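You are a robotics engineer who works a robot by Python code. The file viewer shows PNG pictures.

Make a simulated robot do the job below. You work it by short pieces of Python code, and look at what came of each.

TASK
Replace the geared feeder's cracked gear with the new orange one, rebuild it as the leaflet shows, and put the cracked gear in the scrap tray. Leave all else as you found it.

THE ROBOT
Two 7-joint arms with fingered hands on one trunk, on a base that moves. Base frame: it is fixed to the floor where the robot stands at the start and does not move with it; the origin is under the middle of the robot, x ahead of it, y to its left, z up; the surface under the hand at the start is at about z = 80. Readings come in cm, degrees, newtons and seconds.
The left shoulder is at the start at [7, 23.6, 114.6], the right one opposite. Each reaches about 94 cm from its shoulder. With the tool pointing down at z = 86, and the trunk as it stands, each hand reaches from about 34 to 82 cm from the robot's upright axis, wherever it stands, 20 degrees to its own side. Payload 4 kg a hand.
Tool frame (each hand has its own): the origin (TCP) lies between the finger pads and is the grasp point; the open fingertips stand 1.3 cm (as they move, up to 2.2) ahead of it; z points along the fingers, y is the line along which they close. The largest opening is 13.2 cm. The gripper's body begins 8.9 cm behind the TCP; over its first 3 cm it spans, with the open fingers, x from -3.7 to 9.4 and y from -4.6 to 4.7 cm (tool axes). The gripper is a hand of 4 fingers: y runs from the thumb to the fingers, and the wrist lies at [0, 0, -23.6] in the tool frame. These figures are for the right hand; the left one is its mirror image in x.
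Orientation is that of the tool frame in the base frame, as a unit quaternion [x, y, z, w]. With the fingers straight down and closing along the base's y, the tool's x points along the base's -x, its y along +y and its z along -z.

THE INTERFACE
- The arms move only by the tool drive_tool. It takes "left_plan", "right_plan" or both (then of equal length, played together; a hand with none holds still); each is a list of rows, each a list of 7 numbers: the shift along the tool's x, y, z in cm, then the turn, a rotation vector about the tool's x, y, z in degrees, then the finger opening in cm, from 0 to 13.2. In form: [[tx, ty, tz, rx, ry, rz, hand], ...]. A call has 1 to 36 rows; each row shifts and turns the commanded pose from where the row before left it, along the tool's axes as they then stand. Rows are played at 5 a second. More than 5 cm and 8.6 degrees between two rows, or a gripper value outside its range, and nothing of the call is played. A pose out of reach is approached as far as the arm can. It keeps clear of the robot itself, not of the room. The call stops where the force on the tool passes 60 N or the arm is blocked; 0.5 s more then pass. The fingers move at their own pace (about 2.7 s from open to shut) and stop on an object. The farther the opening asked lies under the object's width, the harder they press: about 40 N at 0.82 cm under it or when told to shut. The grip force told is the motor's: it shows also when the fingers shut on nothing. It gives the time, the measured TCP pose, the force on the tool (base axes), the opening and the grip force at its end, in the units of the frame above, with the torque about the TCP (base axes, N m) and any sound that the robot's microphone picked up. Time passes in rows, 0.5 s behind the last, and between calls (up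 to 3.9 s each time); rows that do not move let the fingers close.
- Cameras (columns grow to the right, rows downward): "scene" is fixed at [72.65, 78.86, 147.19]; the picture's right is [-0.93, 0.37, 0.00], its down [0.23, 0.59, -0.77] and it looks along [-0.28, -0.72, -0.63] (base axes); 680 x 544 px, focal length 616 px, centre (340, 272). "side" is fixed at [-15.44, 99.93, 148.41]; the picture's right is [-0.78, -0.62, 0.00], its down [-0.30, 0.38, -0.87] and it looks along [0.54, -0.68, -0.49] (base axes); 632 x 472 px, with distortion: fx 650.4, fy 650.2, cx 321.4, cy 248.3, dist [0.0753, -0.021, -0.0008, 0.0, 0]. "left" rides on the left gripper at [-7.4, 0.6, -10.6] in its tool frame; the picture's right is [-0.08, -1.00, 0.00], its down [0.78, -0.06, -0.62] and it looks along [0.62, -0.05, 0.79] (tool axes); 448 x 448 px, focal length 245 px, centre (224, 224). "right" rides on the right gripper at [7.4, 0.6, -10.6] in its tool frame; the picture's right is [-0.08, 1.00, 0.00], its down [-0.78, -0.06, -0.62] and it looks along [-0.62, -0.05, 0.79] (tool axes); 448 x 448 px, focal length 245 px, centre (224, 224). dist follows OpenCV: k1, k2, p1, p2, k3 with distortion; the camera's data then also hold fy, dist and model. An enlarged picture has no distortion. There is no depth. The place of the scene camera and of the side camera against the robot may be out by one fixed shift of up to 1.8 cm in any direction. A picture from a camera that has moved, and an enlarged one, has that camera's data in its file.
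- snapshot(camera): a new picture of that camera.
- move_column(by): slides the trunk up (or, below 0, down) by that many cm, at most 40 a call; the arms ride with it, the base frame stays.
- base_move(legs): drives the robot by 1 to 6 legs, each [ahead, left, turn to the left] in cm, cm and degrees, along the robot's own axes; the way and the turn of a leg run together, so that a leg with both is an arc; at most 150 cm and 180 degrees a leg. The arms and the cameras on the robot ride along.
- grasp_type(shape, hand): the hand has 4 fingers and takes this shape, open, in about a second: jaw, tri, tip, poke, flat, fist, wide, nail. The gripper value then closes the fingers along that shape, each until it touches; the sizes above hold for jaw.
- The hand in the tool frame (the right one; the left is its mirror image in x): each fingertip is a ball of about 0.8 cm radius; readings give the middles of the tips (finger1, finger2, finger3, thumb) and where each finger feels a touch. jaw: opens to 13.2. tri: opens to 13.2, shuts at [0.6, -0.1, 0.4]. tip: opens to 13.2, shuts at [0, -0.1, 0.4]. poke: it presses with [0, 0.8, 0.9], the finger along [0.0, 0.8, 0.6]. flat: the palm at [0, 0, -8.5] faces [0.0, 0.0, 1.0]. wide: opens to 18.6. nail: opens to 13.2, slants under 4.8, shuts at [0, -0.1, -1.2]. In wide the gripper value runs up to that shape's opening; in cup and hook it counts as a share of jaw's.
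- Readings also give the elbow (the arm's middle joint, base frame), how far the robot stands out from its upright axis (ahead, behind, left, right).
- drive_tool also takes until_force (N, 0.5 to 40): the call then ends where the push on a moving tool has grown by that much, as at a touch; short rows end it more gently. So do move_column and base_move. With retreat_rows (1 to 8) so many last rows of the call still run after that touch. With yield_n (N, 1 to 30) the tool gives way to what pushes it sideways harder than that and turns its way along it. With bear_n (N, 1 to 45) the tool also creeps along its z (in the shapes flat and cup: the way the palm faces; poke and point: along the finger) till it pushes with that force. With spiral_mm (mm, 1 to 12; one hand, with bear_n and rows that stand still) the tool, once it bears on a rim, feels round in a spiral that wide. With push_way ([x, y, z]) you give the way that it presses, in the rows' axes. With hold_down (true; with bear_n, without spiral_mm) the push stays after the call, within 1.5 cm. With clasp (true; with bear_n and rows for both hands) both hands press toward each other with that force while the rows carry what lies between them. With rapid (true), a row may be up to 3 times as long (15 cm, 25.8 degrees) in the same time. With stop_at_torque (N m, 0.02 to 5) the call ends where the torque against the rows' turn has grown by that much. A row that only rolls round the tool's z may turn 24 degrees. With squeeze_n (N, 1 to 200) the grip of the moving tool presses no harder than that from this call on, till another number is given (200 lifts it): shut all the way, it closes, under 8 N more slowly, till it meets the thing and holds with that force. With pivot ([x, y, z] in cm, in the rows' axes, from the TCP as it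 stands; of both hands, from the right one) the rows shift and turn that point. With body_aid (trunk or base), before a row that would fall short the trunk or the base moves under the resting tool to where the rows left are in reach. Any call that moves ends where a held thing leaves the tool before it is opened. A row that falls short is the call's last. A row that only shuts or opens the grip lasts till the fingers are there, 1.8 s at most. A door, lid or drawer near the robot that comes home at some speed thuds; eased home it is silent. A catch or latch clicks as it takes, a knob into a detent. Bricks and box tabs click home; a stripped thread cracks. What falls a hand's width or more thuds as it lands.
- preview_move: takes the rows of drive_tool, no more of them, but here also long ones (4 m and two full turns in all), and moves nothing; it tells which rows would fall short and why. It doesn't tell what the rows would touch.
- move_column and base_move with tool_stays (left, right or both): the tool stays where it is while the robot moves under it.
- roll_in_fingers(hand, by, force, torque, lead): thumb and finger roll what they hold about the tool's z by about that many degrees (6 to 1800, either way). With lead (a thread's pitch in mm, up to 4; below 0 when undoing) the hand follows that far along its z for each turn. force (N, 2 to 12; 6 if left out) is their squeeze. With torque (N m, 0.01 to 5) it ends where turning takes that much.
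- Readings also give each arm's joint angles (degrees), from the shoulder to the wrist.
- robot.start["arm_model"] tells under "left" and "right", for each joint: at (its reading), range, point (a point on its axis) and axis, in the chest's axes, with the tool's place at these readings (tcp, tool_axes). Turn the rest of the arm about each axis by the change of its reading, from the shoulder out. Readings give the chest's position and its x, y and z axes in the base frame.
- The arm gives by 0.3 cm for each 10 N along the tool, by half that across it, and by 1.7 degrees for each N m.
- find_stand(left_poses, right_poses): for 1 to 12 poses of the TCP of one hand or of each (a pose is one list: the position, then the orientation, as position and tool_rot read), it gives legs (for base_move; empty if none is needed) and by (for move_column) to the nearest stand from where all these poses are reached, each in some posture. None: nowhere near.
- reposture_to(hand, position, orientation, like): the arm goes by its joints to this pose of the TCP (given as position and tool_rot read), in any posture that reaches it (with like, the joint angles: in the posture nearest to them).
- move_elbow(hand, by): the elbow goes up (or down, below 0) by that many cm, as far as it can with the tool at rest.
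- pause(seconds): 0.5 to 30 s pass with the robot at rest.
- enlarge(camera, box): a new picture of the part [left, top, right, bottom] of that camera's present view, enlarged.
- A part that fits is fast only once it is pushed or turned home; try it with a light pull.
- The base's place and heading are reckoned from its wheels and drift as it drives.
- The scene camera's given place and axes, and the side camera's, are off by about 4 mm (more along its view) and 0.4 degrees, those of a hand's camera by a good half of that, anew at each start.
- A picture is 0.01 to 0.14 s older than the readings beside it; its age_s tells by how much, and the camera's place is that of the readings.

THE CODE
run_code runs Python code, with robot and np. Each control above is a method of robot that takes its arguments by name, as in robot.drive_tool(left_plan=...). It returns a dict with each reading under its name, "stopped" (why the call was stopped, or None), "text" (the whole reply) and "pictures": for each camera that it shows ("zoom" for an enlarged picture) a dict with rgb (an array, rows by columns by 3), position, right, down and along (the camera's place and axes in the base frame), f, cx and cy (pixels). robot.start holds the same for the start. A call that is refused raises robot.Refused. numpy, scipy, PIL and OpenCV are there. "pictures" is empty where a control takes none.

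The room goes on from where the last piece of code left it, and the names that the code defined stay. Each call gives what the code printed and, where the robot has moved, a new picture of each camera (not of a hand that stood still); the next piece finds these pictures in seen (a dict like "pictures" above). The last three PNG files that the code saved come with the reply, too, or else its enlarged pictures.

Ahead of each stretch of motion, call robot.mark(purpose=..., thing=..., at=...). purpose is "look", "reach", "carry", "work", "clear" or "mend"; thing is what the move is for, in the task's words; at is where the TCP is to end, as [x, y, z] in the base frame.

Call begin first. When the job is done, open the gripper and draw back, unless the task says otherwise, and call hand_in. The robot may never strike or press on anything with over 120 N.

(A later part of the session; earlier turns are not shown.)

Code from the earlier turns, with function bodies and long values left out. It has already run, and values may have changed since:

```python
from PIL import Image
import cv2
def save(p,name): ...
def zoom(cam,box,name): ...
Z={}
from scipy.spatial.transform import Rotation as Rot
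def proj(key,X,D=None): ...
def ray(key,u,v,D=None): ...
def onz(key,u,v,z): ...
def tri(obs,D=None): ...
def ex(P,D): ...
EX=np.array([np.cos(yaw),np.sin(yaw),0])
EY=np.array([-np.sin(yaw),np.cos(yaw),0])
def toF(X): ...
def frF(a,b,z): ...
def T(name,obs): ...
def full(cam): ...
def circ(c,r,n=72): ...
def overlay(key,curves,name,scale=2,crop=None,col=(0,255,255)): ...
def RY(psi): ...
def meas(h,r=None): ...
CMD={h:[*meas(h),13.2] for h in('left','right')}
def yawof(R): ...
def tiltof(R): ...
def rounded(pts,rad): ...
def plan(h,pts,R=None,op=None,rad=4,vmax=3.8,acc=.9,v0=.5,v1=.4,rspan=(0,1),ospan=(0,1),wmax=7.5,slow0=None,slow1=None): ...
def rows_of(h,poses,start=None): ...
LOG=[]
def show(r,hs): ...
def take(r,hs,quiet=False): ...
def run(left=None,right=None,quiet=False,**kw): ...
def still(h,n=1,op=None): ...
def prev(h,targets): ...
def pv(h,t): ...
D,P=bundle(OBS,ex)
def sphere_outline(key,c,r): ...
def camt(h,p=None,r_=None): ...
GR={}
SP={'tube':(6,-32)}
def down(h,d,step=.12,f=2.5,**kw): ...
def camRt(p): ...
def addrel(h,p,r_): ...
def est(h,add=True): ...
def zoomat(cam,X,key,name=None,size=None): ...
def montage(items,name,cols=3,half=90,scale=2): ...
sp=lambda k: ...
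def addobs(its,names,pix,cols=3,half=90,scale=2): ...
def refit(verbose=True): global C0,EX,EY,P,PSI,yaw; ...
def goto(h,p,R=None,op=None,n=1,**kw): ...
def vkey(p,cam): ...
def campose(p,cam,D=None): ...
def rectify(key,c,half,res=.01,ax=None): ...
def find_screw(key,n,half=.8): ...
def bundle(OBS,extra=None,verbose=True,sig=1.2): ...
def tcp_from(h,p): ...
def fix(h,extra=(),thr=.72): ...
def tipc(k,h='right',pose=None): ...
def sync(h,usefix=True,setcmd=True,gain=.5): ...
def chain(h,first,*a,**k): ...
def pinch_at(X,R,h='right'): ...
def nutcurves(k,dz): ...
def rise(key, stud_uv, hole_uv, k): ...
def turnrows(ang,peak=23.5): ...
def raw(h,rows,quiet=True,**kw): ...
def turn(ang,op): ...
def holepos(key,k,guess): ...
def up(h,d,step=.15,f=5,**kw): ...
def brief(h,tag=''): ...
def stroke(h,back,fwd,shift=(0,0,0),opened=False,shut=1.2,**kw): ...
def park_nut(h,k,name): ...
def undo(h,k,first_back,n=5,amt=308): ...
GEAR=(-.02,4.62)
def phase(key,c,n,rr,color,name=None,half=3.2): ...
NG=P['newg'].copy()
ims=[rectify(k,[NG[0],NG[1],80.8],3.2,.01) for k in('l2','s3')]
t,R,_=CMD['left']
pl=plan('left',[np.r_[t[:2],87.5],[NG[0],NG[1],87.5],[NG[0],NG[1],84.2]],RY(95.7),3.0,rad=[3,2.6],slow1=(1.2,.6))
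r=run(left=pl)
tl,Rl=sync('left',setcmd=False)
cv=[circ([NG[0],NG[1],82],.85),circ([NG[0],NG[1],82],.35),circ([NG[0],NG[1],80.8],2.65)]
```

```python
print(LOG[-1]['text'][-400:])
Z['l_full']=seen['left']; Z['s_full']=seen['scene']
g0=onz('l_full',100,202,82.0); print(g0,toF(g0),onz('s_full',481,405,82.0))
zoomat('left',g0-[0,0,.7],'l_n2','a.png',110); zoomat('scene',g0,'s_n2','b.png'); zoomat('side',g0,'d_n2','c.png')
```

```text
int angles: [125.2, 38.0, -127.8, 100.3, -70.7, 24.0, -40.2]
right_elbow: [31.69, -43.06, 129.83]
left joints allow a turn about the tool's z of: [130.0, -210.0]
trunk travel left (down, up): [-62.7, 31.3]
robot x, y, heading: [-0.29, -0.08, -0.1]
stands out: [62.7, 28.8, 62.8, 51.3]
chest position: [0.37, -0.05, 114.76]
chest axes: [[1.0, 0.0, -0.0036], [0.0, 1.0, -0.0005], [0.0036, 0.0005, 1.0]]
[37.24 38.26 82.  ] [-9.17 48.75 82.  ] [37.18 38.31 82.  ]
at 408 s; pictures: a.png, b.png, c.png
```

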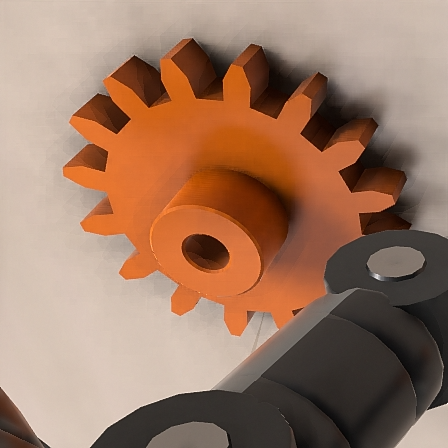

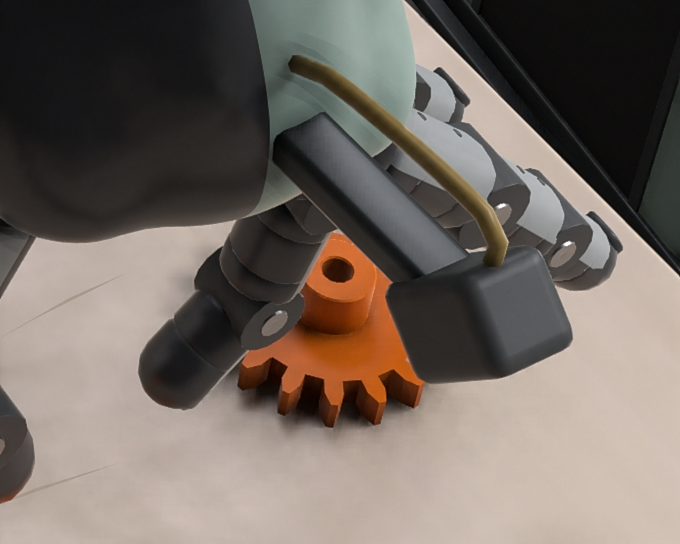

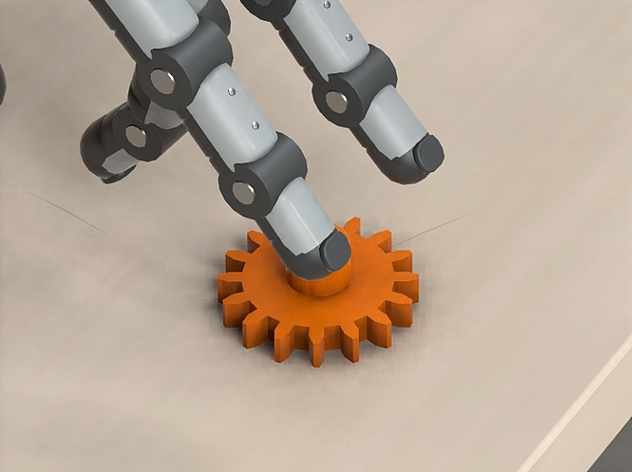

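```python
NG=T('new gear',[('l_n2',205,253),('s_n2',337,269)]); NG[2]=82
ims=[rectify(k,[NG[0],NG[1],80.8],3.2,.01) for k in('l_n2','d_n2')]
Image.fromarray(np.hstack(ims)).save('c.png')
robot.mark(purpose='mend',thing="the new orange gear",at=[NG[0],NG[1],82.3])
CMD['left'][0]+=.6*(tl-CMD['left'][0]); t=CMD['left'][0]
pl=plan('left',[[t[0]-2,t[1]-.6,85.6],[NG[0],NG[1],85.6],[NG[0],NG[1],83.9]],op=3.0,rad=[1.5,1.5],vmax=1.8,acc=.5,slow1=(.8,.4))
r=run(left=pl); tl,Rl=sync('left',setcmd=False)
zoomat('left',[NG[0],NG[1],81.3],'l_n1',None,120); zoomat('scene',[NG[0],NG[1],82],'s_n1')
cv=[circ([NG[0],NG[1],82],.85),circ([NG[0],NG[1],82],.35),circ([NG[0],NG[1],80.8],2.65)]
overlay('l_n1',cv,'a.png',2); overlay('s_n1',tipc('s_n1','left',(tl,Rl))+cv,'b.png',2)
```

```text
new gear [-9.14 48.74 82.05] [37.27 38.25 82.05] [array([ 3.4, -2. ]), array([ 1.3, -2.3])]
t 410.5 stopped: None
  left pos [37.18 38.2  83.82] F [-9.24 48.7  83.82] yaw 95.8 tilt [-0.08 -0.09] | cmd err [-0.09 -0.05 -0.08] | force [-0.8, -0.8, -0.1] tq [-0.01, -0.02, 0.03] open 2.83 grip 0.0
    tips [[-2.34, 10.2, -1.13], [-0.05, 2.17, 0.5], [2.25, 10.07, -1.01], [0.0, -2.38, 0.42]] joints [131.2, 76.9, -134.9, 130.0, -81.0, 3.7, -34.3]
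    > right_touch: [[2.3, 5.98, 0.45], [-0.03, 5.95, 0.51], [-2.23, 6.0, 0.45], [-0.02, -5.95, 0.45]]
    > left joints allow a turn about the tool's z of: [130.0, -200.0]
    est left [37.2  38.14 83.8 ] F [-9.22 48.64 83.8 ] yaw 95.75 tilt [-0.07 -0.16] vs cmd [-0.07 -0.11 -0.1 ] vs read [ 0.02 -0.06 -0.02]
at 411 s; pictures: scene, left, side, c.png, a.png, b.png
```

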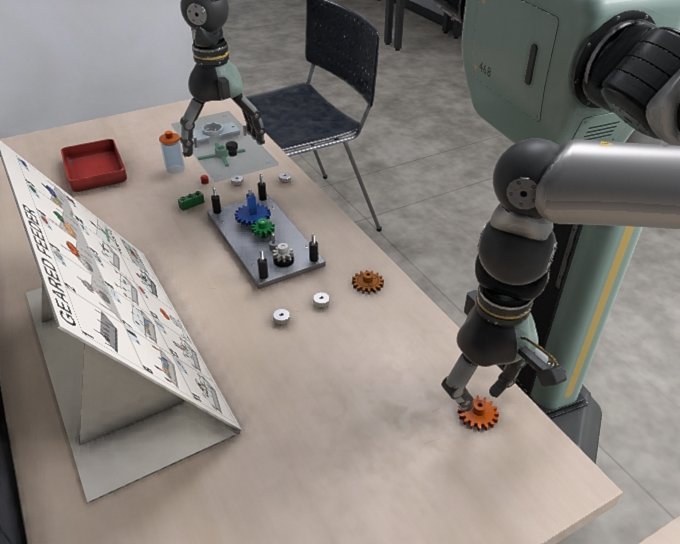

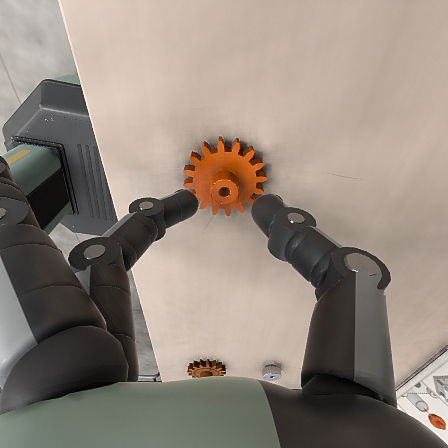

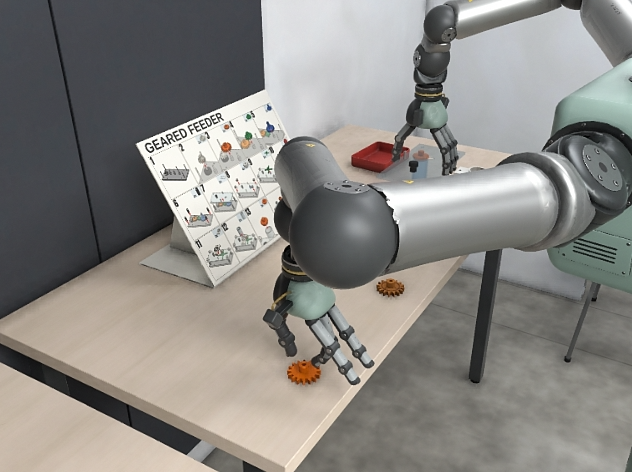

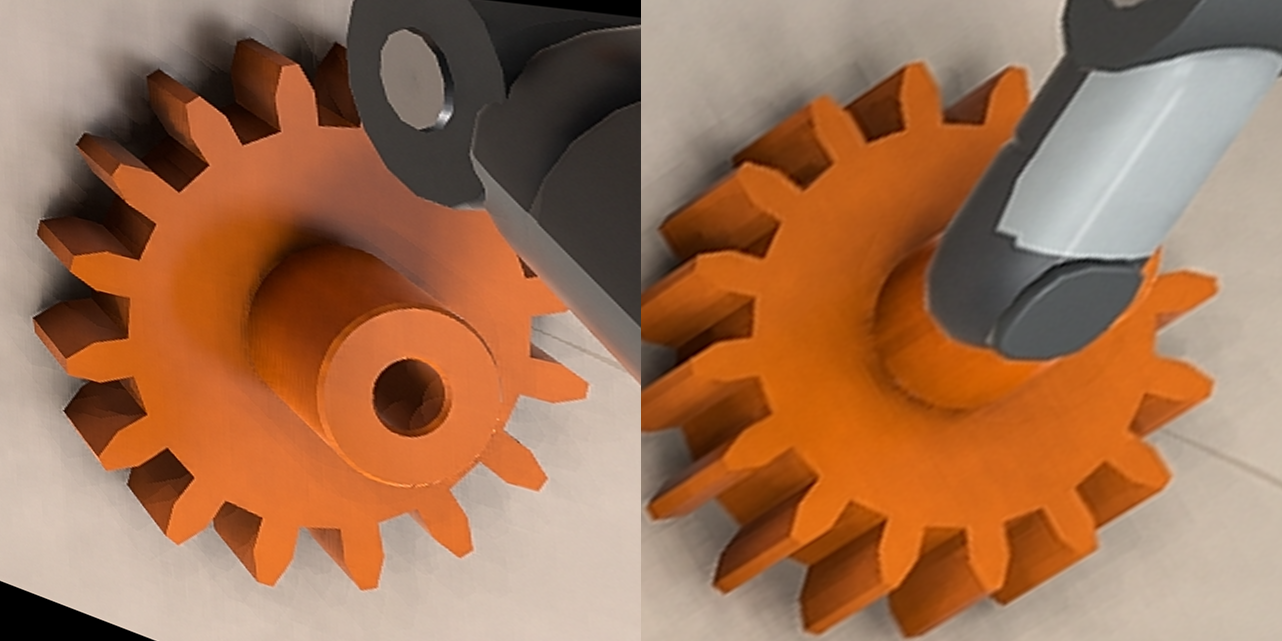

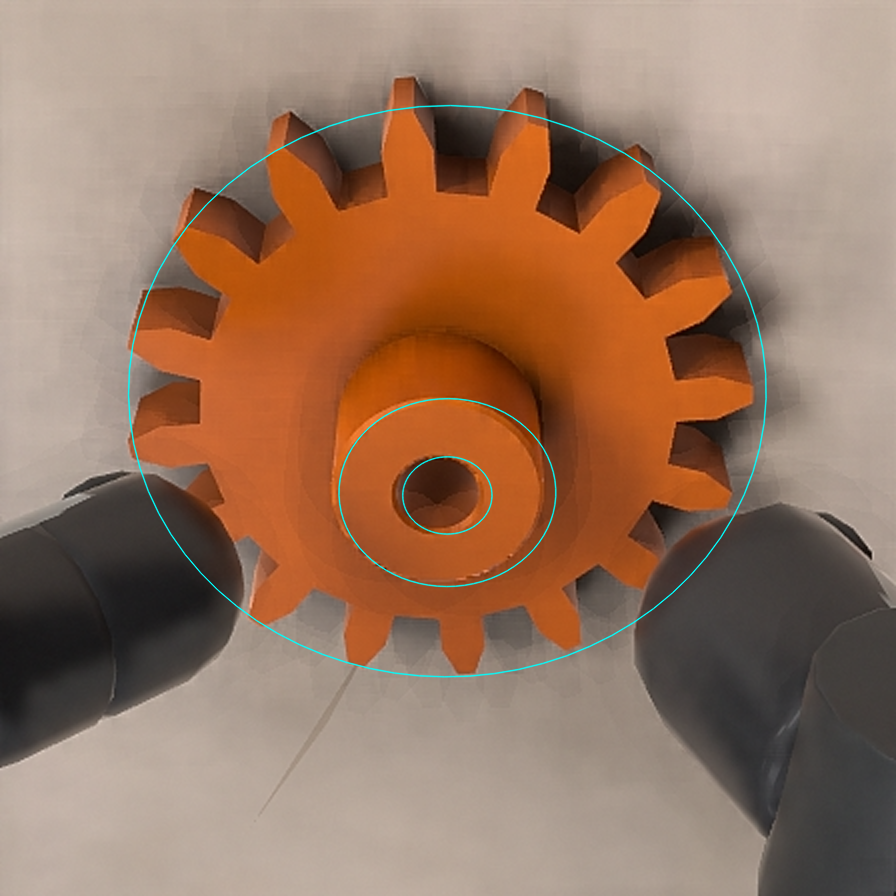

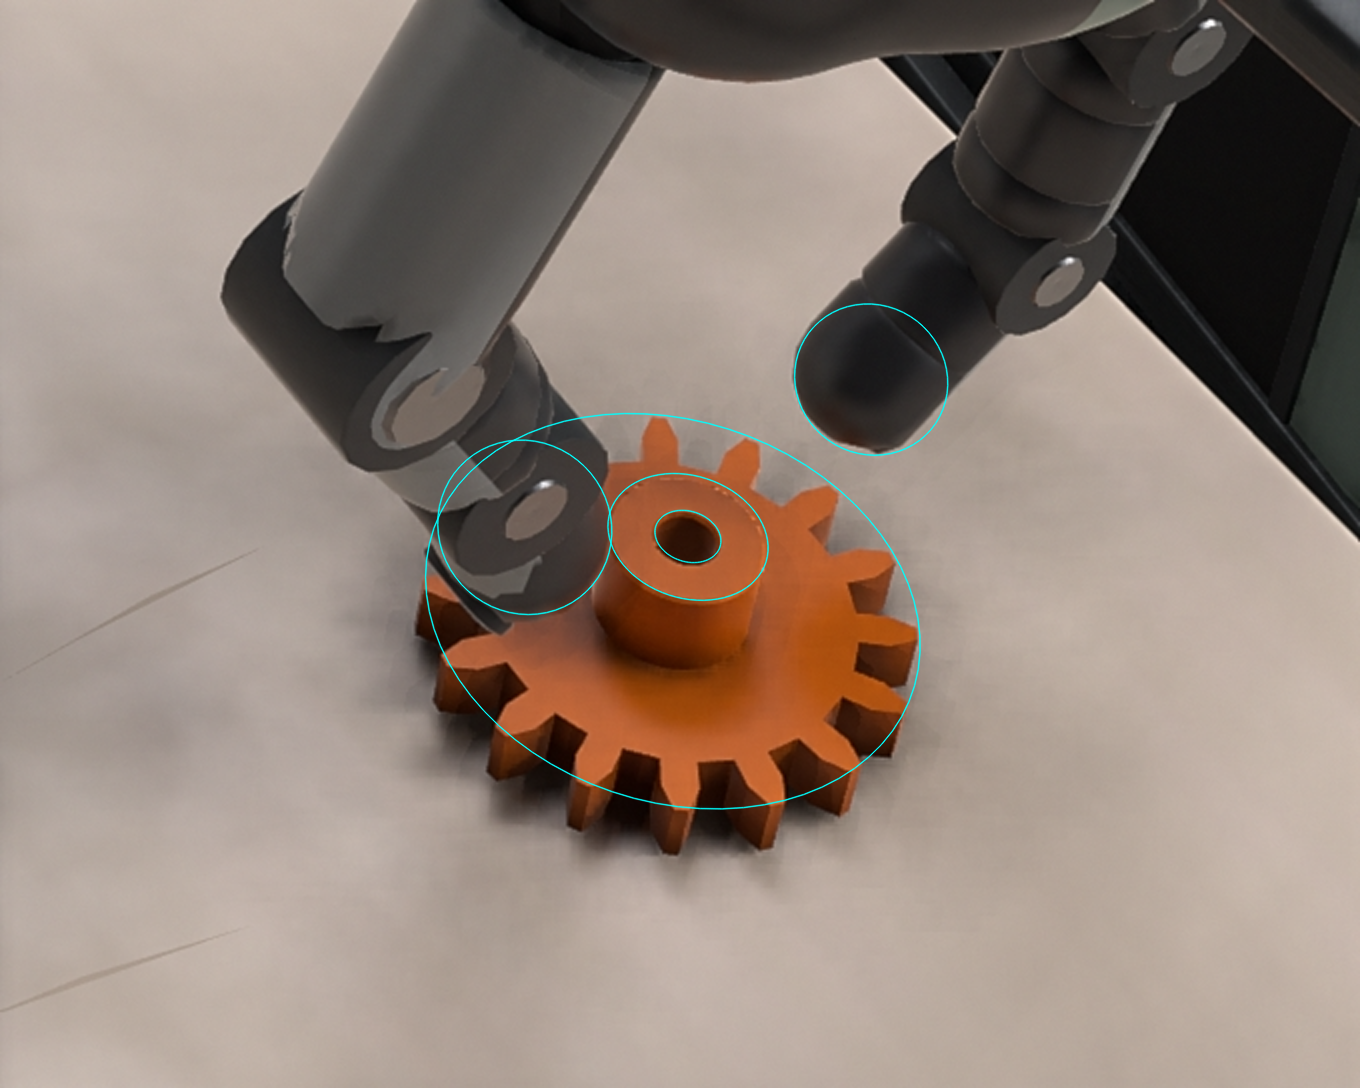

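```python
def rel_target(h,key,u,v,z):
    """place of a feature at height z, and its offset from the TCP as this same picture gives it"""
    X=onz(key,u,v,z); t,R=tcp_from(h,Z[key]); return X,X-t,t
X,d,t=rel_target('left','l_n1',219,246.5,82.0); print(X,d,t,CMD['left'][0])
robot.mark(purpose='reach',thing="the new orange gear",at=[X[0],X[1],82.3])
c=CMD['left'][0]; off=.5*d[:2]+.5*(NG[:2]-c[:2]+[0,0])*0+.25*d[:2]
tgt=np.r_[c[:2]+off,82.75]; print(tgt)
r=run(left=plan('left',[(c+tgt)/2,tgt],op=2.5,rad=.2,v0=.4,v1=.2,vmax=.4),quiet=True); brief('left')
r=down('left',.55,.08,1.3,quiet=True); brief('left')
zoomat('left',[NG[0],NG[1],81.6],'l_n3',None,130)
r=run(left=still('left',1,.6),squeeze_n=10); t,R=sync('left',setcmd=False); GR['new']=[t.copy(),R.copy()]
zoomat('left',[NG[0],NG[1],81.6],'l_n4','a.png',130); zoomat('scene',NG,'s_x','b.png')
```

```text
[37.19 38.26 82.  ] [-0.03  0.18 -1.78] [37.22 38.08 83.78] [37.27 38.25 83.9 ]
[37.24 38.39 82.75]
 F [-9.15 48.84 82.76] yaw 95.8 tilt [ 0.01 -0.16] force [1.0, -0.7, 0.2] tq [0.01, -0.01, 0.03] grip 0.1 open 2.51 j7 -35.1 None []
 F [-9.21 48.88 82.33] yaw 95.8 tilt [-0.07 -0.25] force [0.2, -0.4, 1.1] tq [0.01, -0.07, 0.02] grip 0.1 open 2.51 j7 -35.3 None ['left_touch: [-, -, -, [-0.09, -2.43, 1.47]]']
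t 414.7 stopped: None
  left pos [37.17 38.38 82.32] F [-9.22 48.88 82.32] yaw 95.8 tilt [-0.07 -0.25] | cmd err [-0.07 -0.01  0.12] | force [0.3, 0.2, 0.0] tq [0.02, 0.0, 0.05] open 1.28 grip 10.1
    tips [[-2.3, 9.06, -0.26], [-0.01, 1.27, 0.5], [2.29, 9.06, -0.21], [0.01, -1.56, 0.22]] joints [128.8, 77.0, -135.7, 129.2, -78.8, 1.5, -35.3]
    > left_mean force: [0.26, 0.32, 0.39]
    > left_touch: [-, [0.14, 0.83, 0.52], -, [-0.06, -0.89, 0.36]]
    > right_mean force: [-0.15, 0.01, -2.07]
    > right_touch: [[2.27, 6.06, 0.46], [0.04, 5.96, 0.43], [-2.31, 5.93, 0.57], [-0.01, -5.97, 0.44]]
    > left joints allow a turn about the tool's z of: [130.0, -200.0]
    est left [37.24 38.34 82.28] F [-9.16 48.83 82.28] yaw 95.85 tilt [-0.06 -0.1 ] vs cmd [-0.   -0.05  0.08] vs read [ 0.07 -0.04 -0.04]
at 415 s; pictures: scene, left, side, a.png, b.png
```

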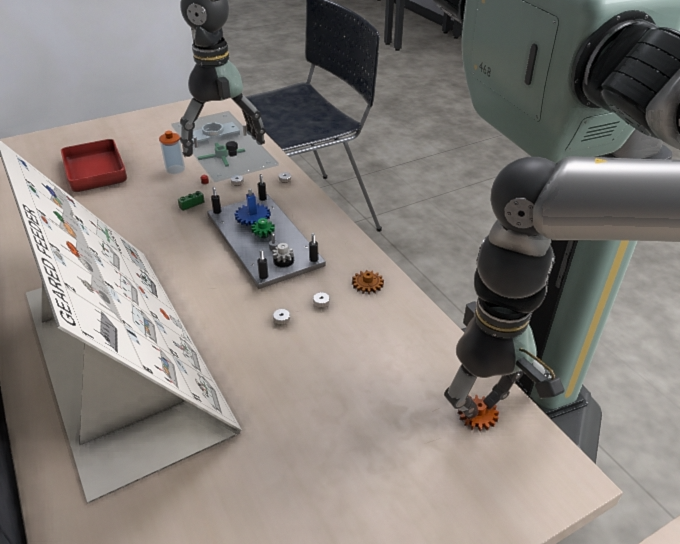

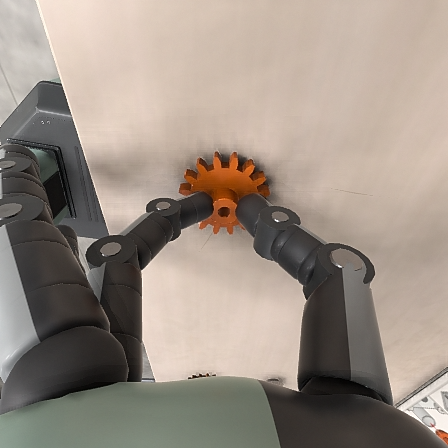

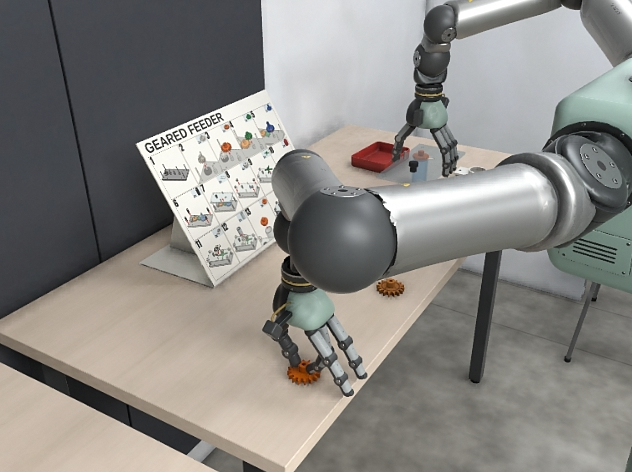

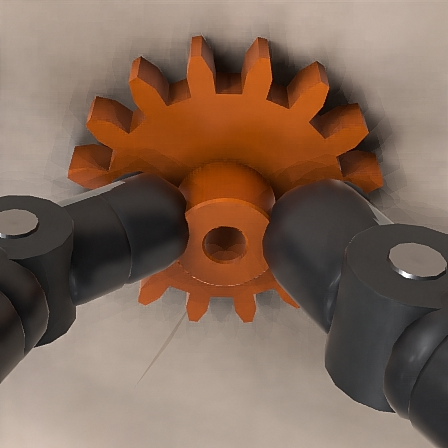

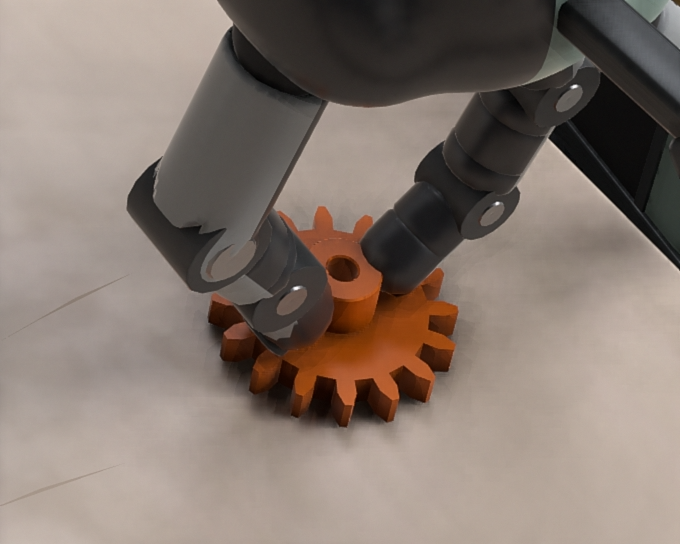

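```python
X=onz('l_n4',226,244,82.0); print(X,toF(X))
im=rectify('l_n4',[X[0],X[1],80.8],3.2,.008)
def gearpts(c,n,ph,rt,rr,wt=.07,wp=.19,wr=.2,R=None):
    pts=[]; rp=rr+(rt-rr)*.5
    for i in range(n):
        a=np.radians(ph+360*i/n); u=np.array([np.cos(a),np.sin(a)]); v=np.array([-u[1],u[0]])
        for r_,w in((rr,-wr),(rp,-wp),(rt,-wt),(rt,wt),(rp,wp),(rr,wr)): pts.append(u*r_+v*w)
    pts.append(pts[0]); pts=np.array(pts); M=np.array([EX,EY]) if R is None else R
    return np.asarray(c)+pts@M
overlay('l_n4',[gearpts([X[0],X[1],80.8],16,8.7,2.63,2.0),circ(X,.85),circ(X,.35)],'a.png',2)
```

```text
[37.34 38.16 82.  ] [-9.08 48.64 82.  ]
at 415 s; pictures: a.png
```

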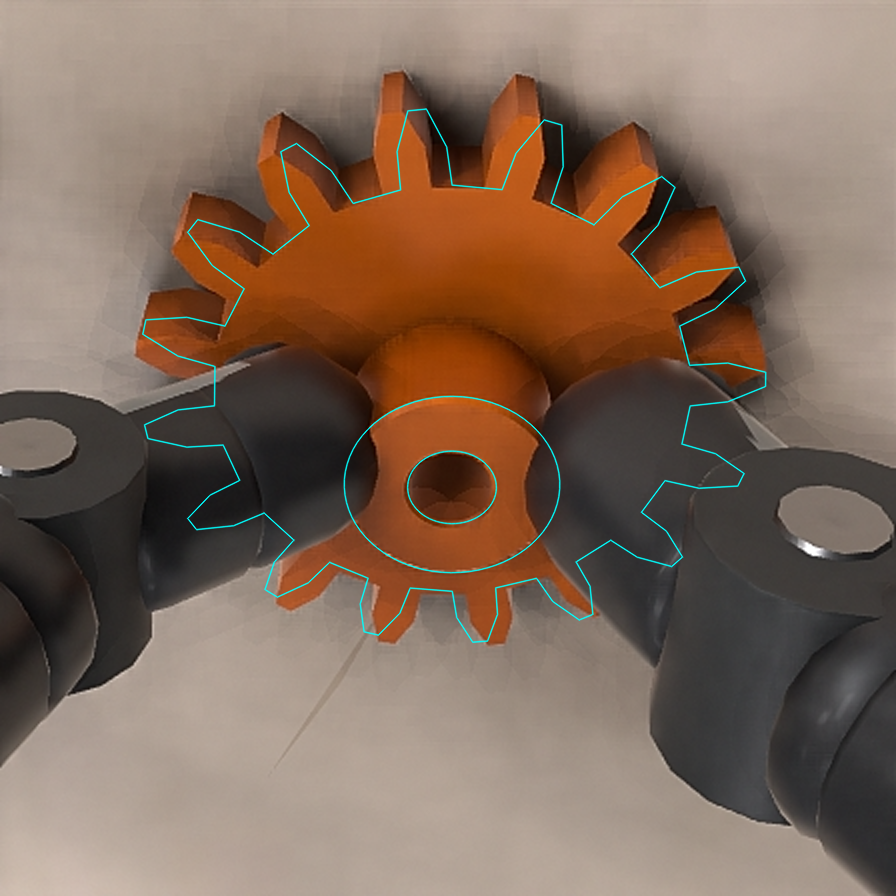

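```python
P['gax']=T('gear axle',[('s_g3',348,258),('l_g1z',224.5,220)]); print(toF(P['gax']))
t=CMD['left'][0]
robot.mark(purpose='carry',thing="the new orange gear",at=frF(*GEAR,84.7).tolist())
pl=plan('left',[np.r_[t[:2],89.5],frF(-1,16,90.6),frF(*GEAR,90.6),frF(*GEAR,87.15)],RY(105.3),rad=[4,6,2.2],vmax=3.4,acc=.7,v0=.3,rspan=(.1,.8),slow1=(1.6,.5))
print(len(pl)); r=run(left=pl); tl,Rl=sync('left',setcmd=False)
zoomat('left',tl-[0,0,1],'l_n5','a.png',130); zoomat('scene',frF(0,4.6,85),'s_n5','b.png'); zoomat('side',frF(0,4.6,85),'d_n5','c.png')
```

```text
gear axle [ 0.01  4.63 84.26] [52.09 -4.29 84.26] [array([0., 0.]), array([0., 0.])]
[ 0.01  4.63 84.26]
23
t 420.4 stopped: None
  left pos [52.12 -4.34 87.23] F [ 0.03  4.58 87.23] yaw 105.1 tilt [0.14 0.18] | cmd err [ 0.06 -0.04  0.08] | force [0.1, -0.6, 0.4] tq [0.0, 0.0, 0.01] open 1.26 grip 10.0
    tips [[-2.24, 7.73, 0.41], [-0.01, 1.27, 0.5], [2.32, 7.79, 0.37], [0.01, -1.56, 0.22]] joints [114.3, -0.1, -116.4, 87.5, -64.7, 25.1, 12.7]
    > left_touch: [-, [0.07, 0.8, 0.49], -, [-0.11, -0.85, 0.38]]
    > right_touch: [[2.28, 5.86, 0.53], [0.0, 5.88, 0.48], [-2.34, 5.94, 0.47], [0.02, -6.11, 0.43]]
    > left joints allow a turn about the tool's z of: [200.0, -160.0]
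    fix left ['scNL', 'scFL', 'scFR'] [ 0.06 -0.07  0.07 -0.01 -0.05 -0.02] cost 2.3
    est left [52.16 -4.24 87.29] F [ 0.09  4.67 87.29] yaw 105.15 tilt [0.12 0.08] vs cmd [0.1  0.06 0.14] vs read [0.04 0.1  0.06]
at 420 s; pictures: scene, left, side, a.png, b.png, c.png
```

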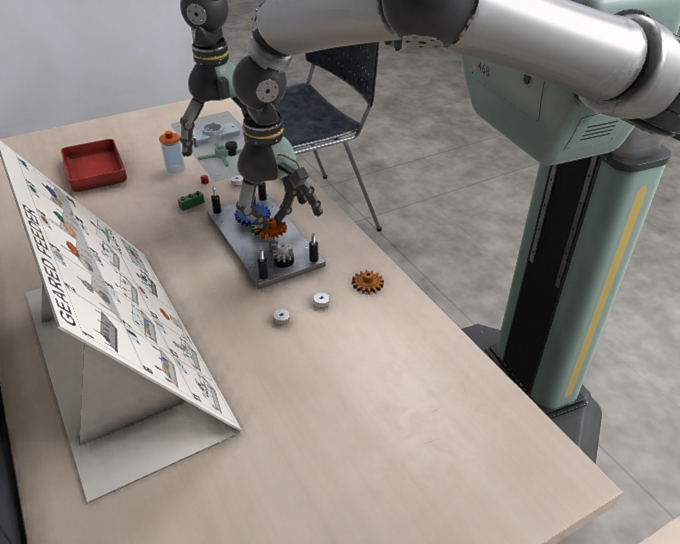

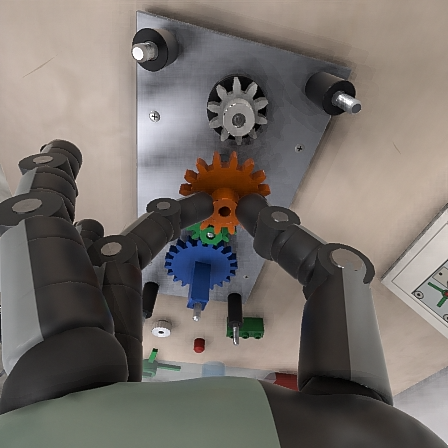

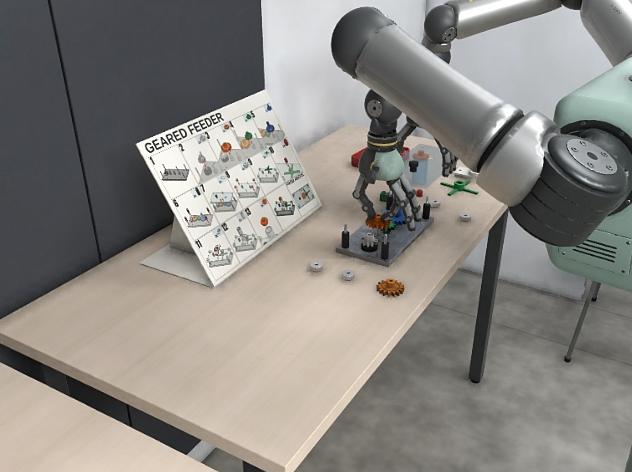

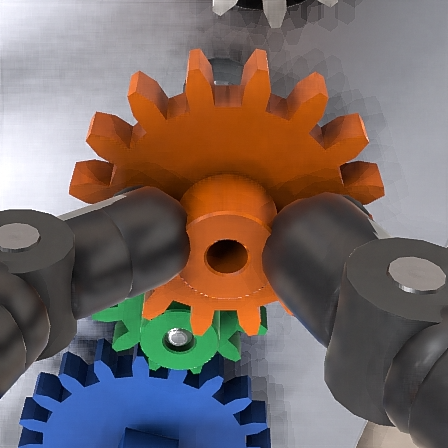

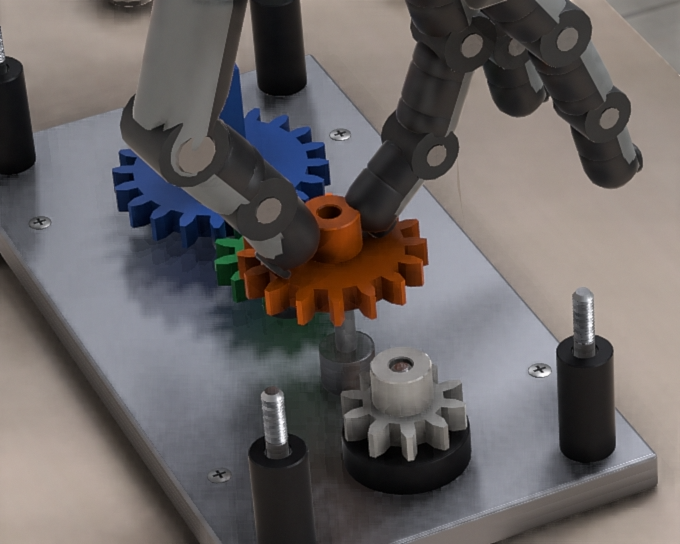

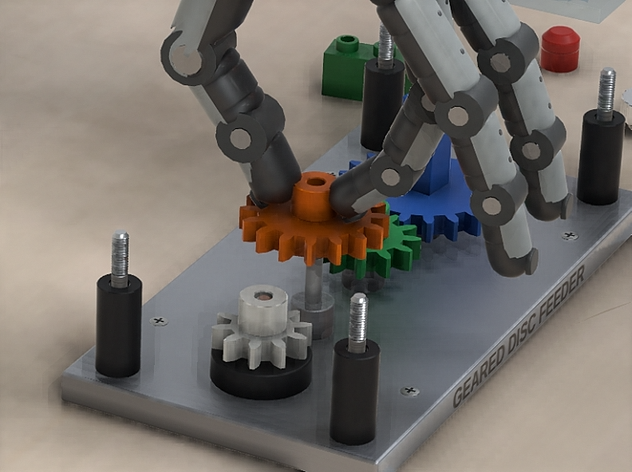

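```python
Hc=T('hub top',[('l_n5',227,256.5),('s_n5',331,211),('d_n5',316,181)])
cv=[gearpts(Hc-[0,0,1.2],16,-.5,2.63,2.0),circ(Hc,.85),circ(Hc,.35)]
overlay('l_n5',cv,'a.png',2); overlay('s_n5',cv,'b.png',4,(220,170,450,340)); overlay('d_n5',cv,'c.png',4,(220,150,410,290))
```

```text
hub top [ 0.11  4.6  87.14] [52.19 -4.3  87.14] [array([-0.9,  1. ]), array([ 0.2, -0.4]), array([-0.8,  0.5])]
at 420 s; pictures: a.png, b.png, c.png
```

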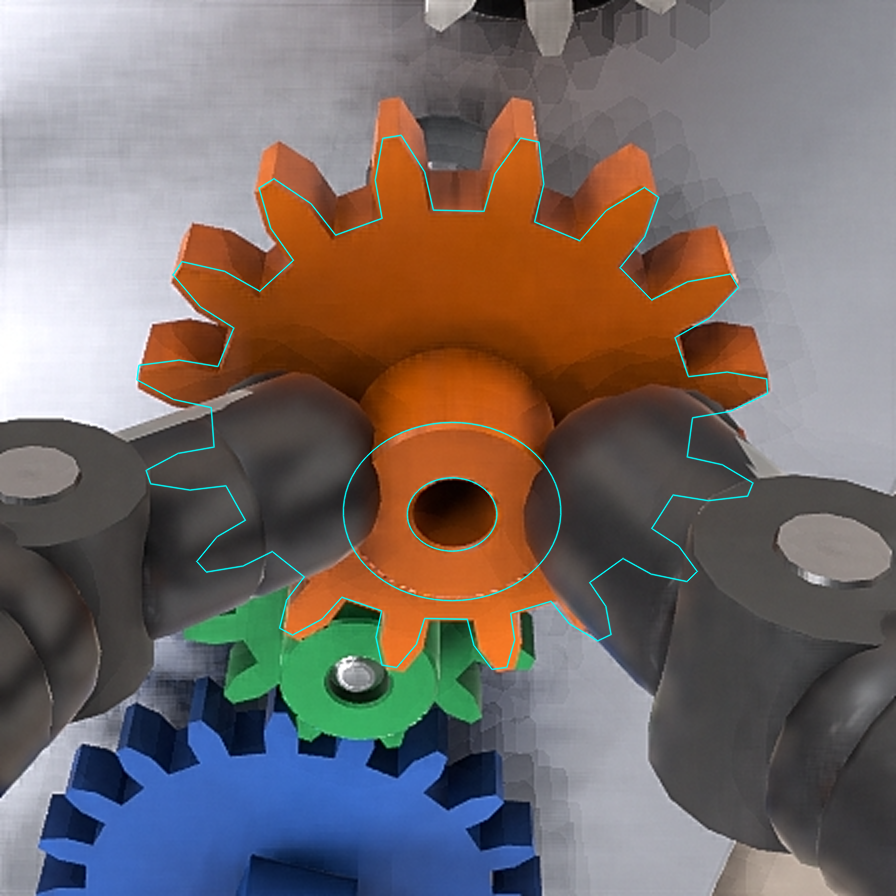

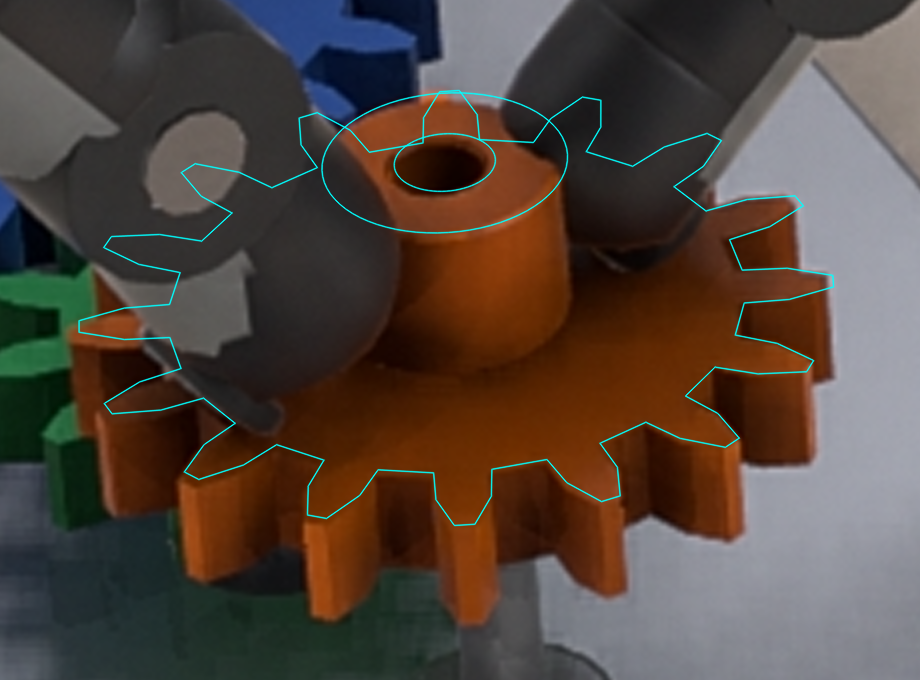

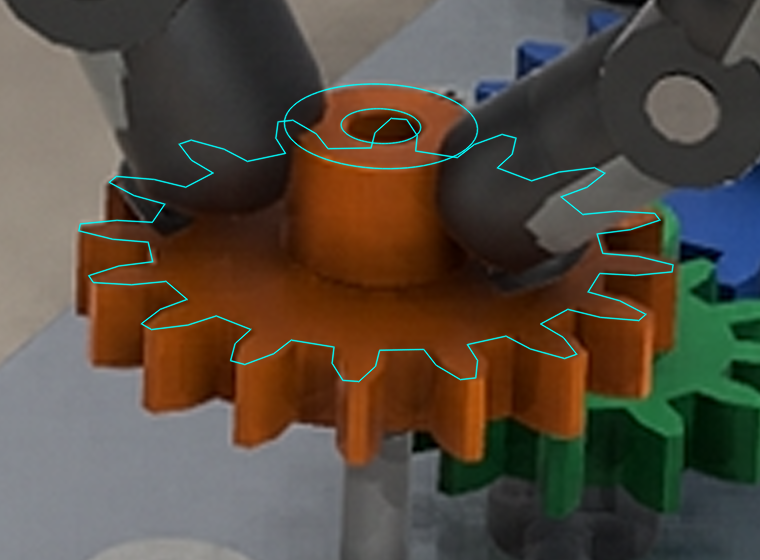

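```python
zoomat('left',frF(0,8.57,83.2),'l_p')
ims=[rectify('l_p',frF(0,8.57,83.2),2.2,.006),rectify('s_g3',frF(0,.49,83.2),2.2,.006)]
for im in ims:
    c=im.shape[0]//2; cv2.line(im,(0,c),(2*c,c),(255,0,255),1); cv2.line(im,(c,0),(c,2*c),(255,0,255),1)
Image.fromarray(np.hstack(ims)).save('a.png')
```

```text
at 420 s; pictures: a.png
```

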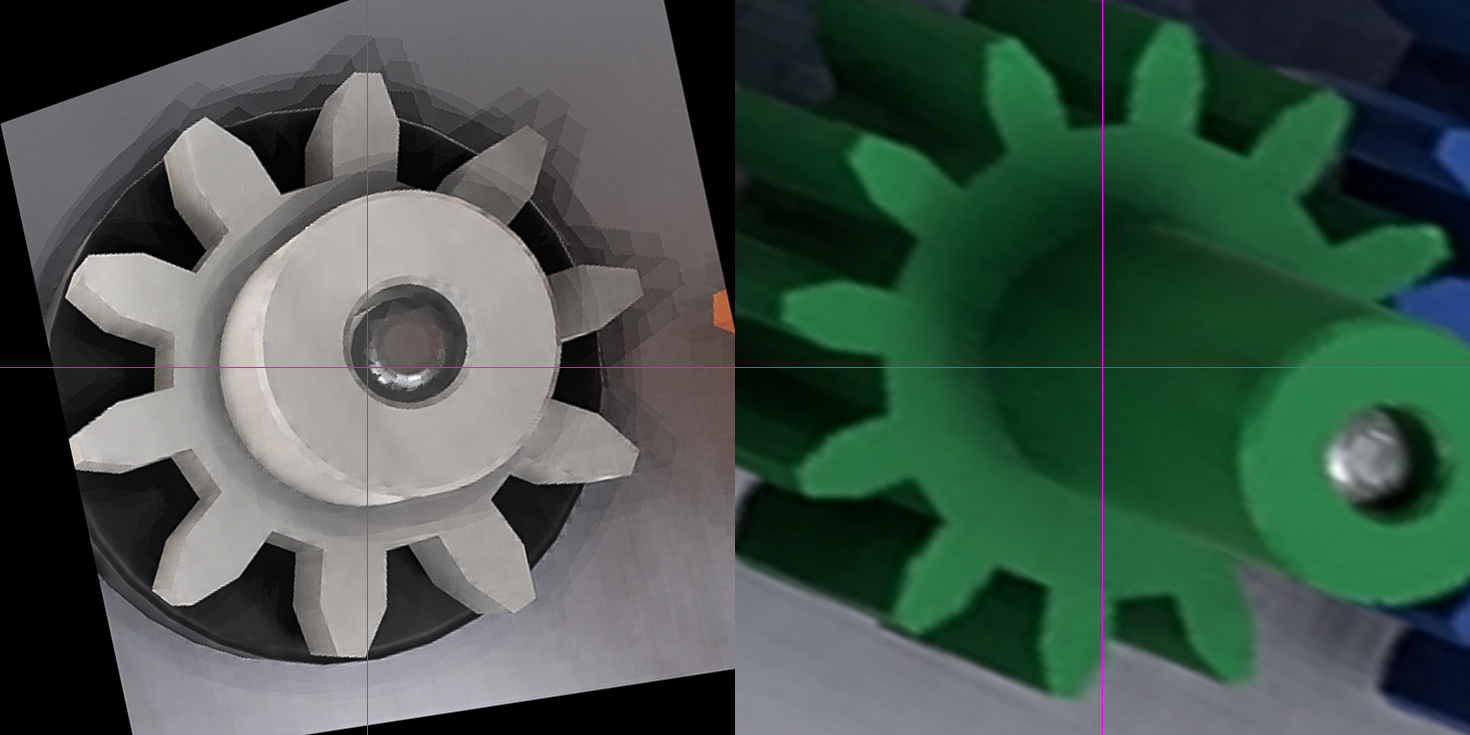

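```python
c,R,o=CMD['left']; R2=Rot.from_euler('z',-1.0,degrees=True).as_matrix()@R
c2=c-.13*EX+.03*EY
pl=[[c2-[0,0,.2],R2,o]]+[[c2-[0,0,z],R2,o] for z in np.r_[.45,.7,np.arange(.9,3.05,.15)]]
r=run(left=pl,until_force=2.2); 
if not r['stopped']: sync('left',setcmd=False)
zoomat('left',frF(*GEAR,84),'l_n6','a.png',130); zoomat('scene',frF(0,4.6,84),'s_n6','b.png'); zoomat('side',frF(0,4.6,84),'d_n6','c.png')
```

```text
t 422.0 stopped: stopped in row 6 (left hand): the force on the tool changed by as much as was asked; the commanded pose now lies on the row's line, as far along as the tool got
  left pos [51.92 -4.28 86.49] F [-0.16  4.66 86.49] yaw 104.4 tilt [-0.21 -0.27] | cmd err [-0.01  0.01  2.34] | force [1.3, 0.4, 0.1] tq [0.02, 0.0, 0.01] open 1.25 grip 9.9
    tips [[-2.24, 7.73, 0.41], [-0.01, 1.27, 0.5], [2.32, 7.79, 0.37], [0.01, -1.56, 0.22]] joints [113.4, 0.2, -116.6, 88.0, -64.0, 24.2, 12.3]
    > left_touch: [-, [0.14, 0.76, 0.42], -, [-0.11, -1.01, 0.57]]
    > right_touch: [[2.27, 5.86, 0.52], [0.03, 5.82, 0.49], [-2.26, 5.94, 0.42], [-0.01, -6.13, 0.32]]
    > left joints allow a turn about the tool's z of: [200.0, -160.0]
    > stopped in row 6 (left hand): the force on the tool changed by as much as was asked; the commanded pose now lies on the row's line, as far along as the tool got
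    fix left ['scNL', 'scFL', 'scNR', 'scFR'] [-0.05  0.03 -0.1   0.08  0.02 -0.1 ] cost 2.5
    est left [51.94 -4.2  86.42] F [-0.12  4.74 86.42] yaw 104.36 tilt [-0.2  -0.16] vs cmd [0.01 0.09 2.27] vs read [ 0.02  0.08 -0.07]
at 422 s; pictures: scene, left, side, a.png, b.png, c.png
```

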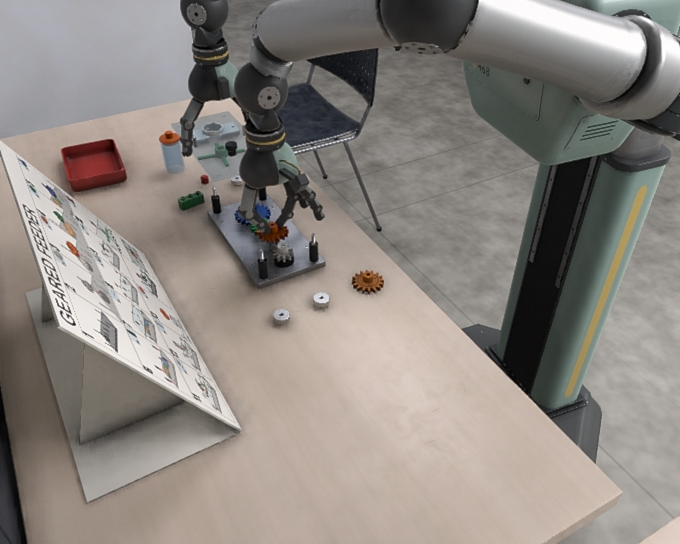

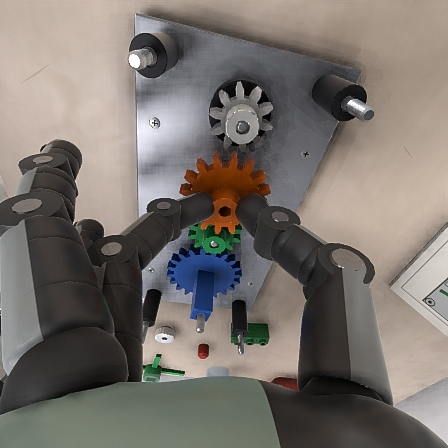

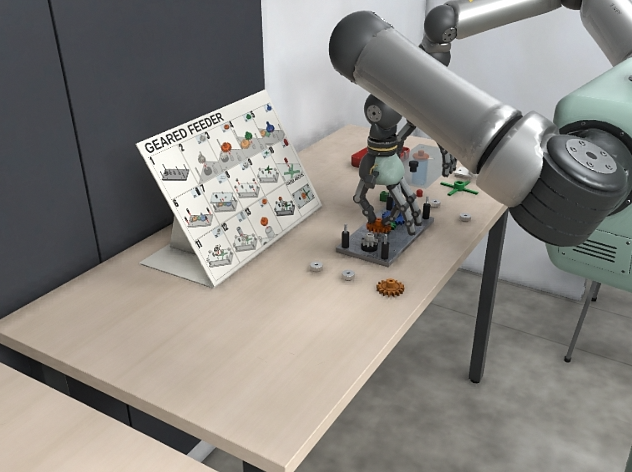

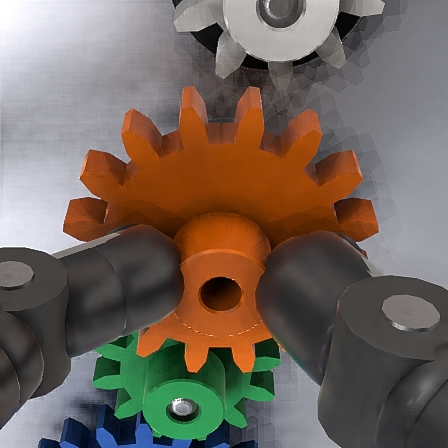

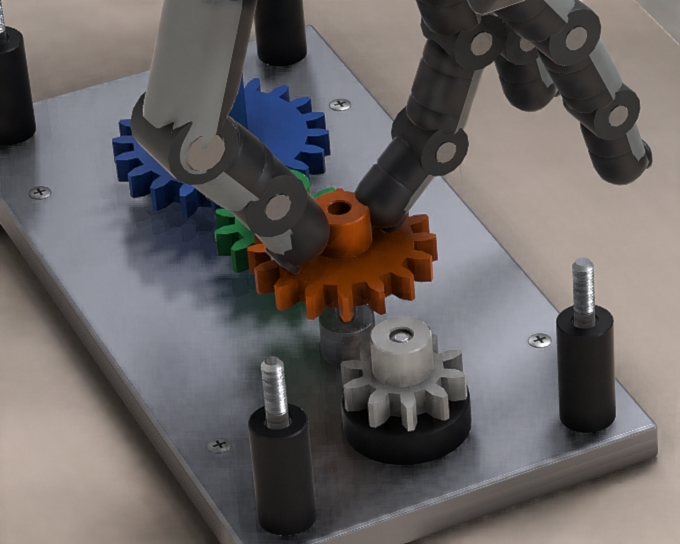

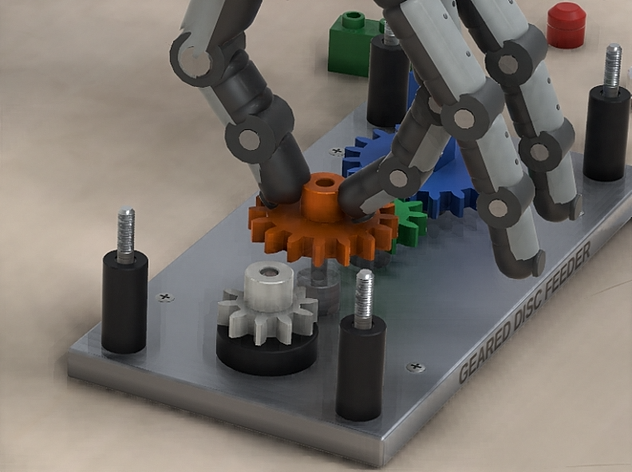

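```python
Hc=T('hub top',[('l_n6',221,294.5),('s_n6',341,207),('d_n6',324,182)])
e=P['gax']-Hc; e[2]=0; e-=.02*EX; print(e)
c,R,o=CMD['left']; c2=c+e
pl=[[c2,R,o]]+[[c2-[0,0,z],R,o] for z in np.arange(.12,2.3,.14)]
r=run(left=pl,until_force=3.0); 
if not r['stopped']: sync('left',setcmd=False)
zoomat('left',frF(*GEAR,84),'l_n7','a.png',130); zoomat('scene',frF(0,4.6,84),'s_n7','b.png'); zoomat('side',frF(0,4.6,84),'d_n7','c.png')
```

```text
hub top [-0.08  4.69 86.25] [52.   -4.24 86.25] [array([-0.4, -0.3]), array([-0.2, -0.4]), array([-0.2,  0.3])]
[ 0.07 -0.05  0.  ]
t 423.4 stopped: stopped in row 4 (left hand): the force on the tool changed by as much as was asked; the commanded pose now lies on the row's line, as far along as the tool got
  left pos [51.96 -4.18 86.48] F [-0.11  4.75 86.48] yaw 104.4 tilt [-0.3 -0.2] | cmd err [-0.06  0.06  2.28] | force [1.3, 0.8, 0.7] tq [0.0, -0.01, -0.03] open 1.25 grip 10.8
    tips [[-2.24, 7.73, 0.41], [-0.01, 1.27, 0.5], [2.32, 7.79, 0.37], [0.01, -1.56, 0.22]] joints [113.3, 0.0, -116.6, 87.6, -64.1, 24.4, 12.1]
    > left_touch: [-, [0.11, 0.88, 0.5], -, [-0.21, -1.07, 0.49]]
    > right_touch: [[2.32, 5.93, 0.51], [0.06, 5.91, 0.66], [-2.3, 5.89, 0.63], [0.03, -6.14, 0.4]]
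    > left joints allow a turn about the tool's z of: [200.0, -160.0]
    > stopped in row 4 (left hand): the force on the tool changed by as much as was asked; the commanded pose now lies on the row's line, as far along as the tool got
    fix left ['scNL', 'scFL', 'scNR', 'scFR'] [-0.03  0.11 -0.01  0.08  0.01  0.03] cost 2.0
    est left [52.01 -4.29 86.41] F [-0.07  4.64 86.41] yaw 104.26 tilt [-0.25 -0.13] vs cmd [-0.01 -0.04  2.21] vs read [ 0.05 -0.11 -0.07]
at 423 s; pictures: scene, side, a.png, b.png, c.png
```

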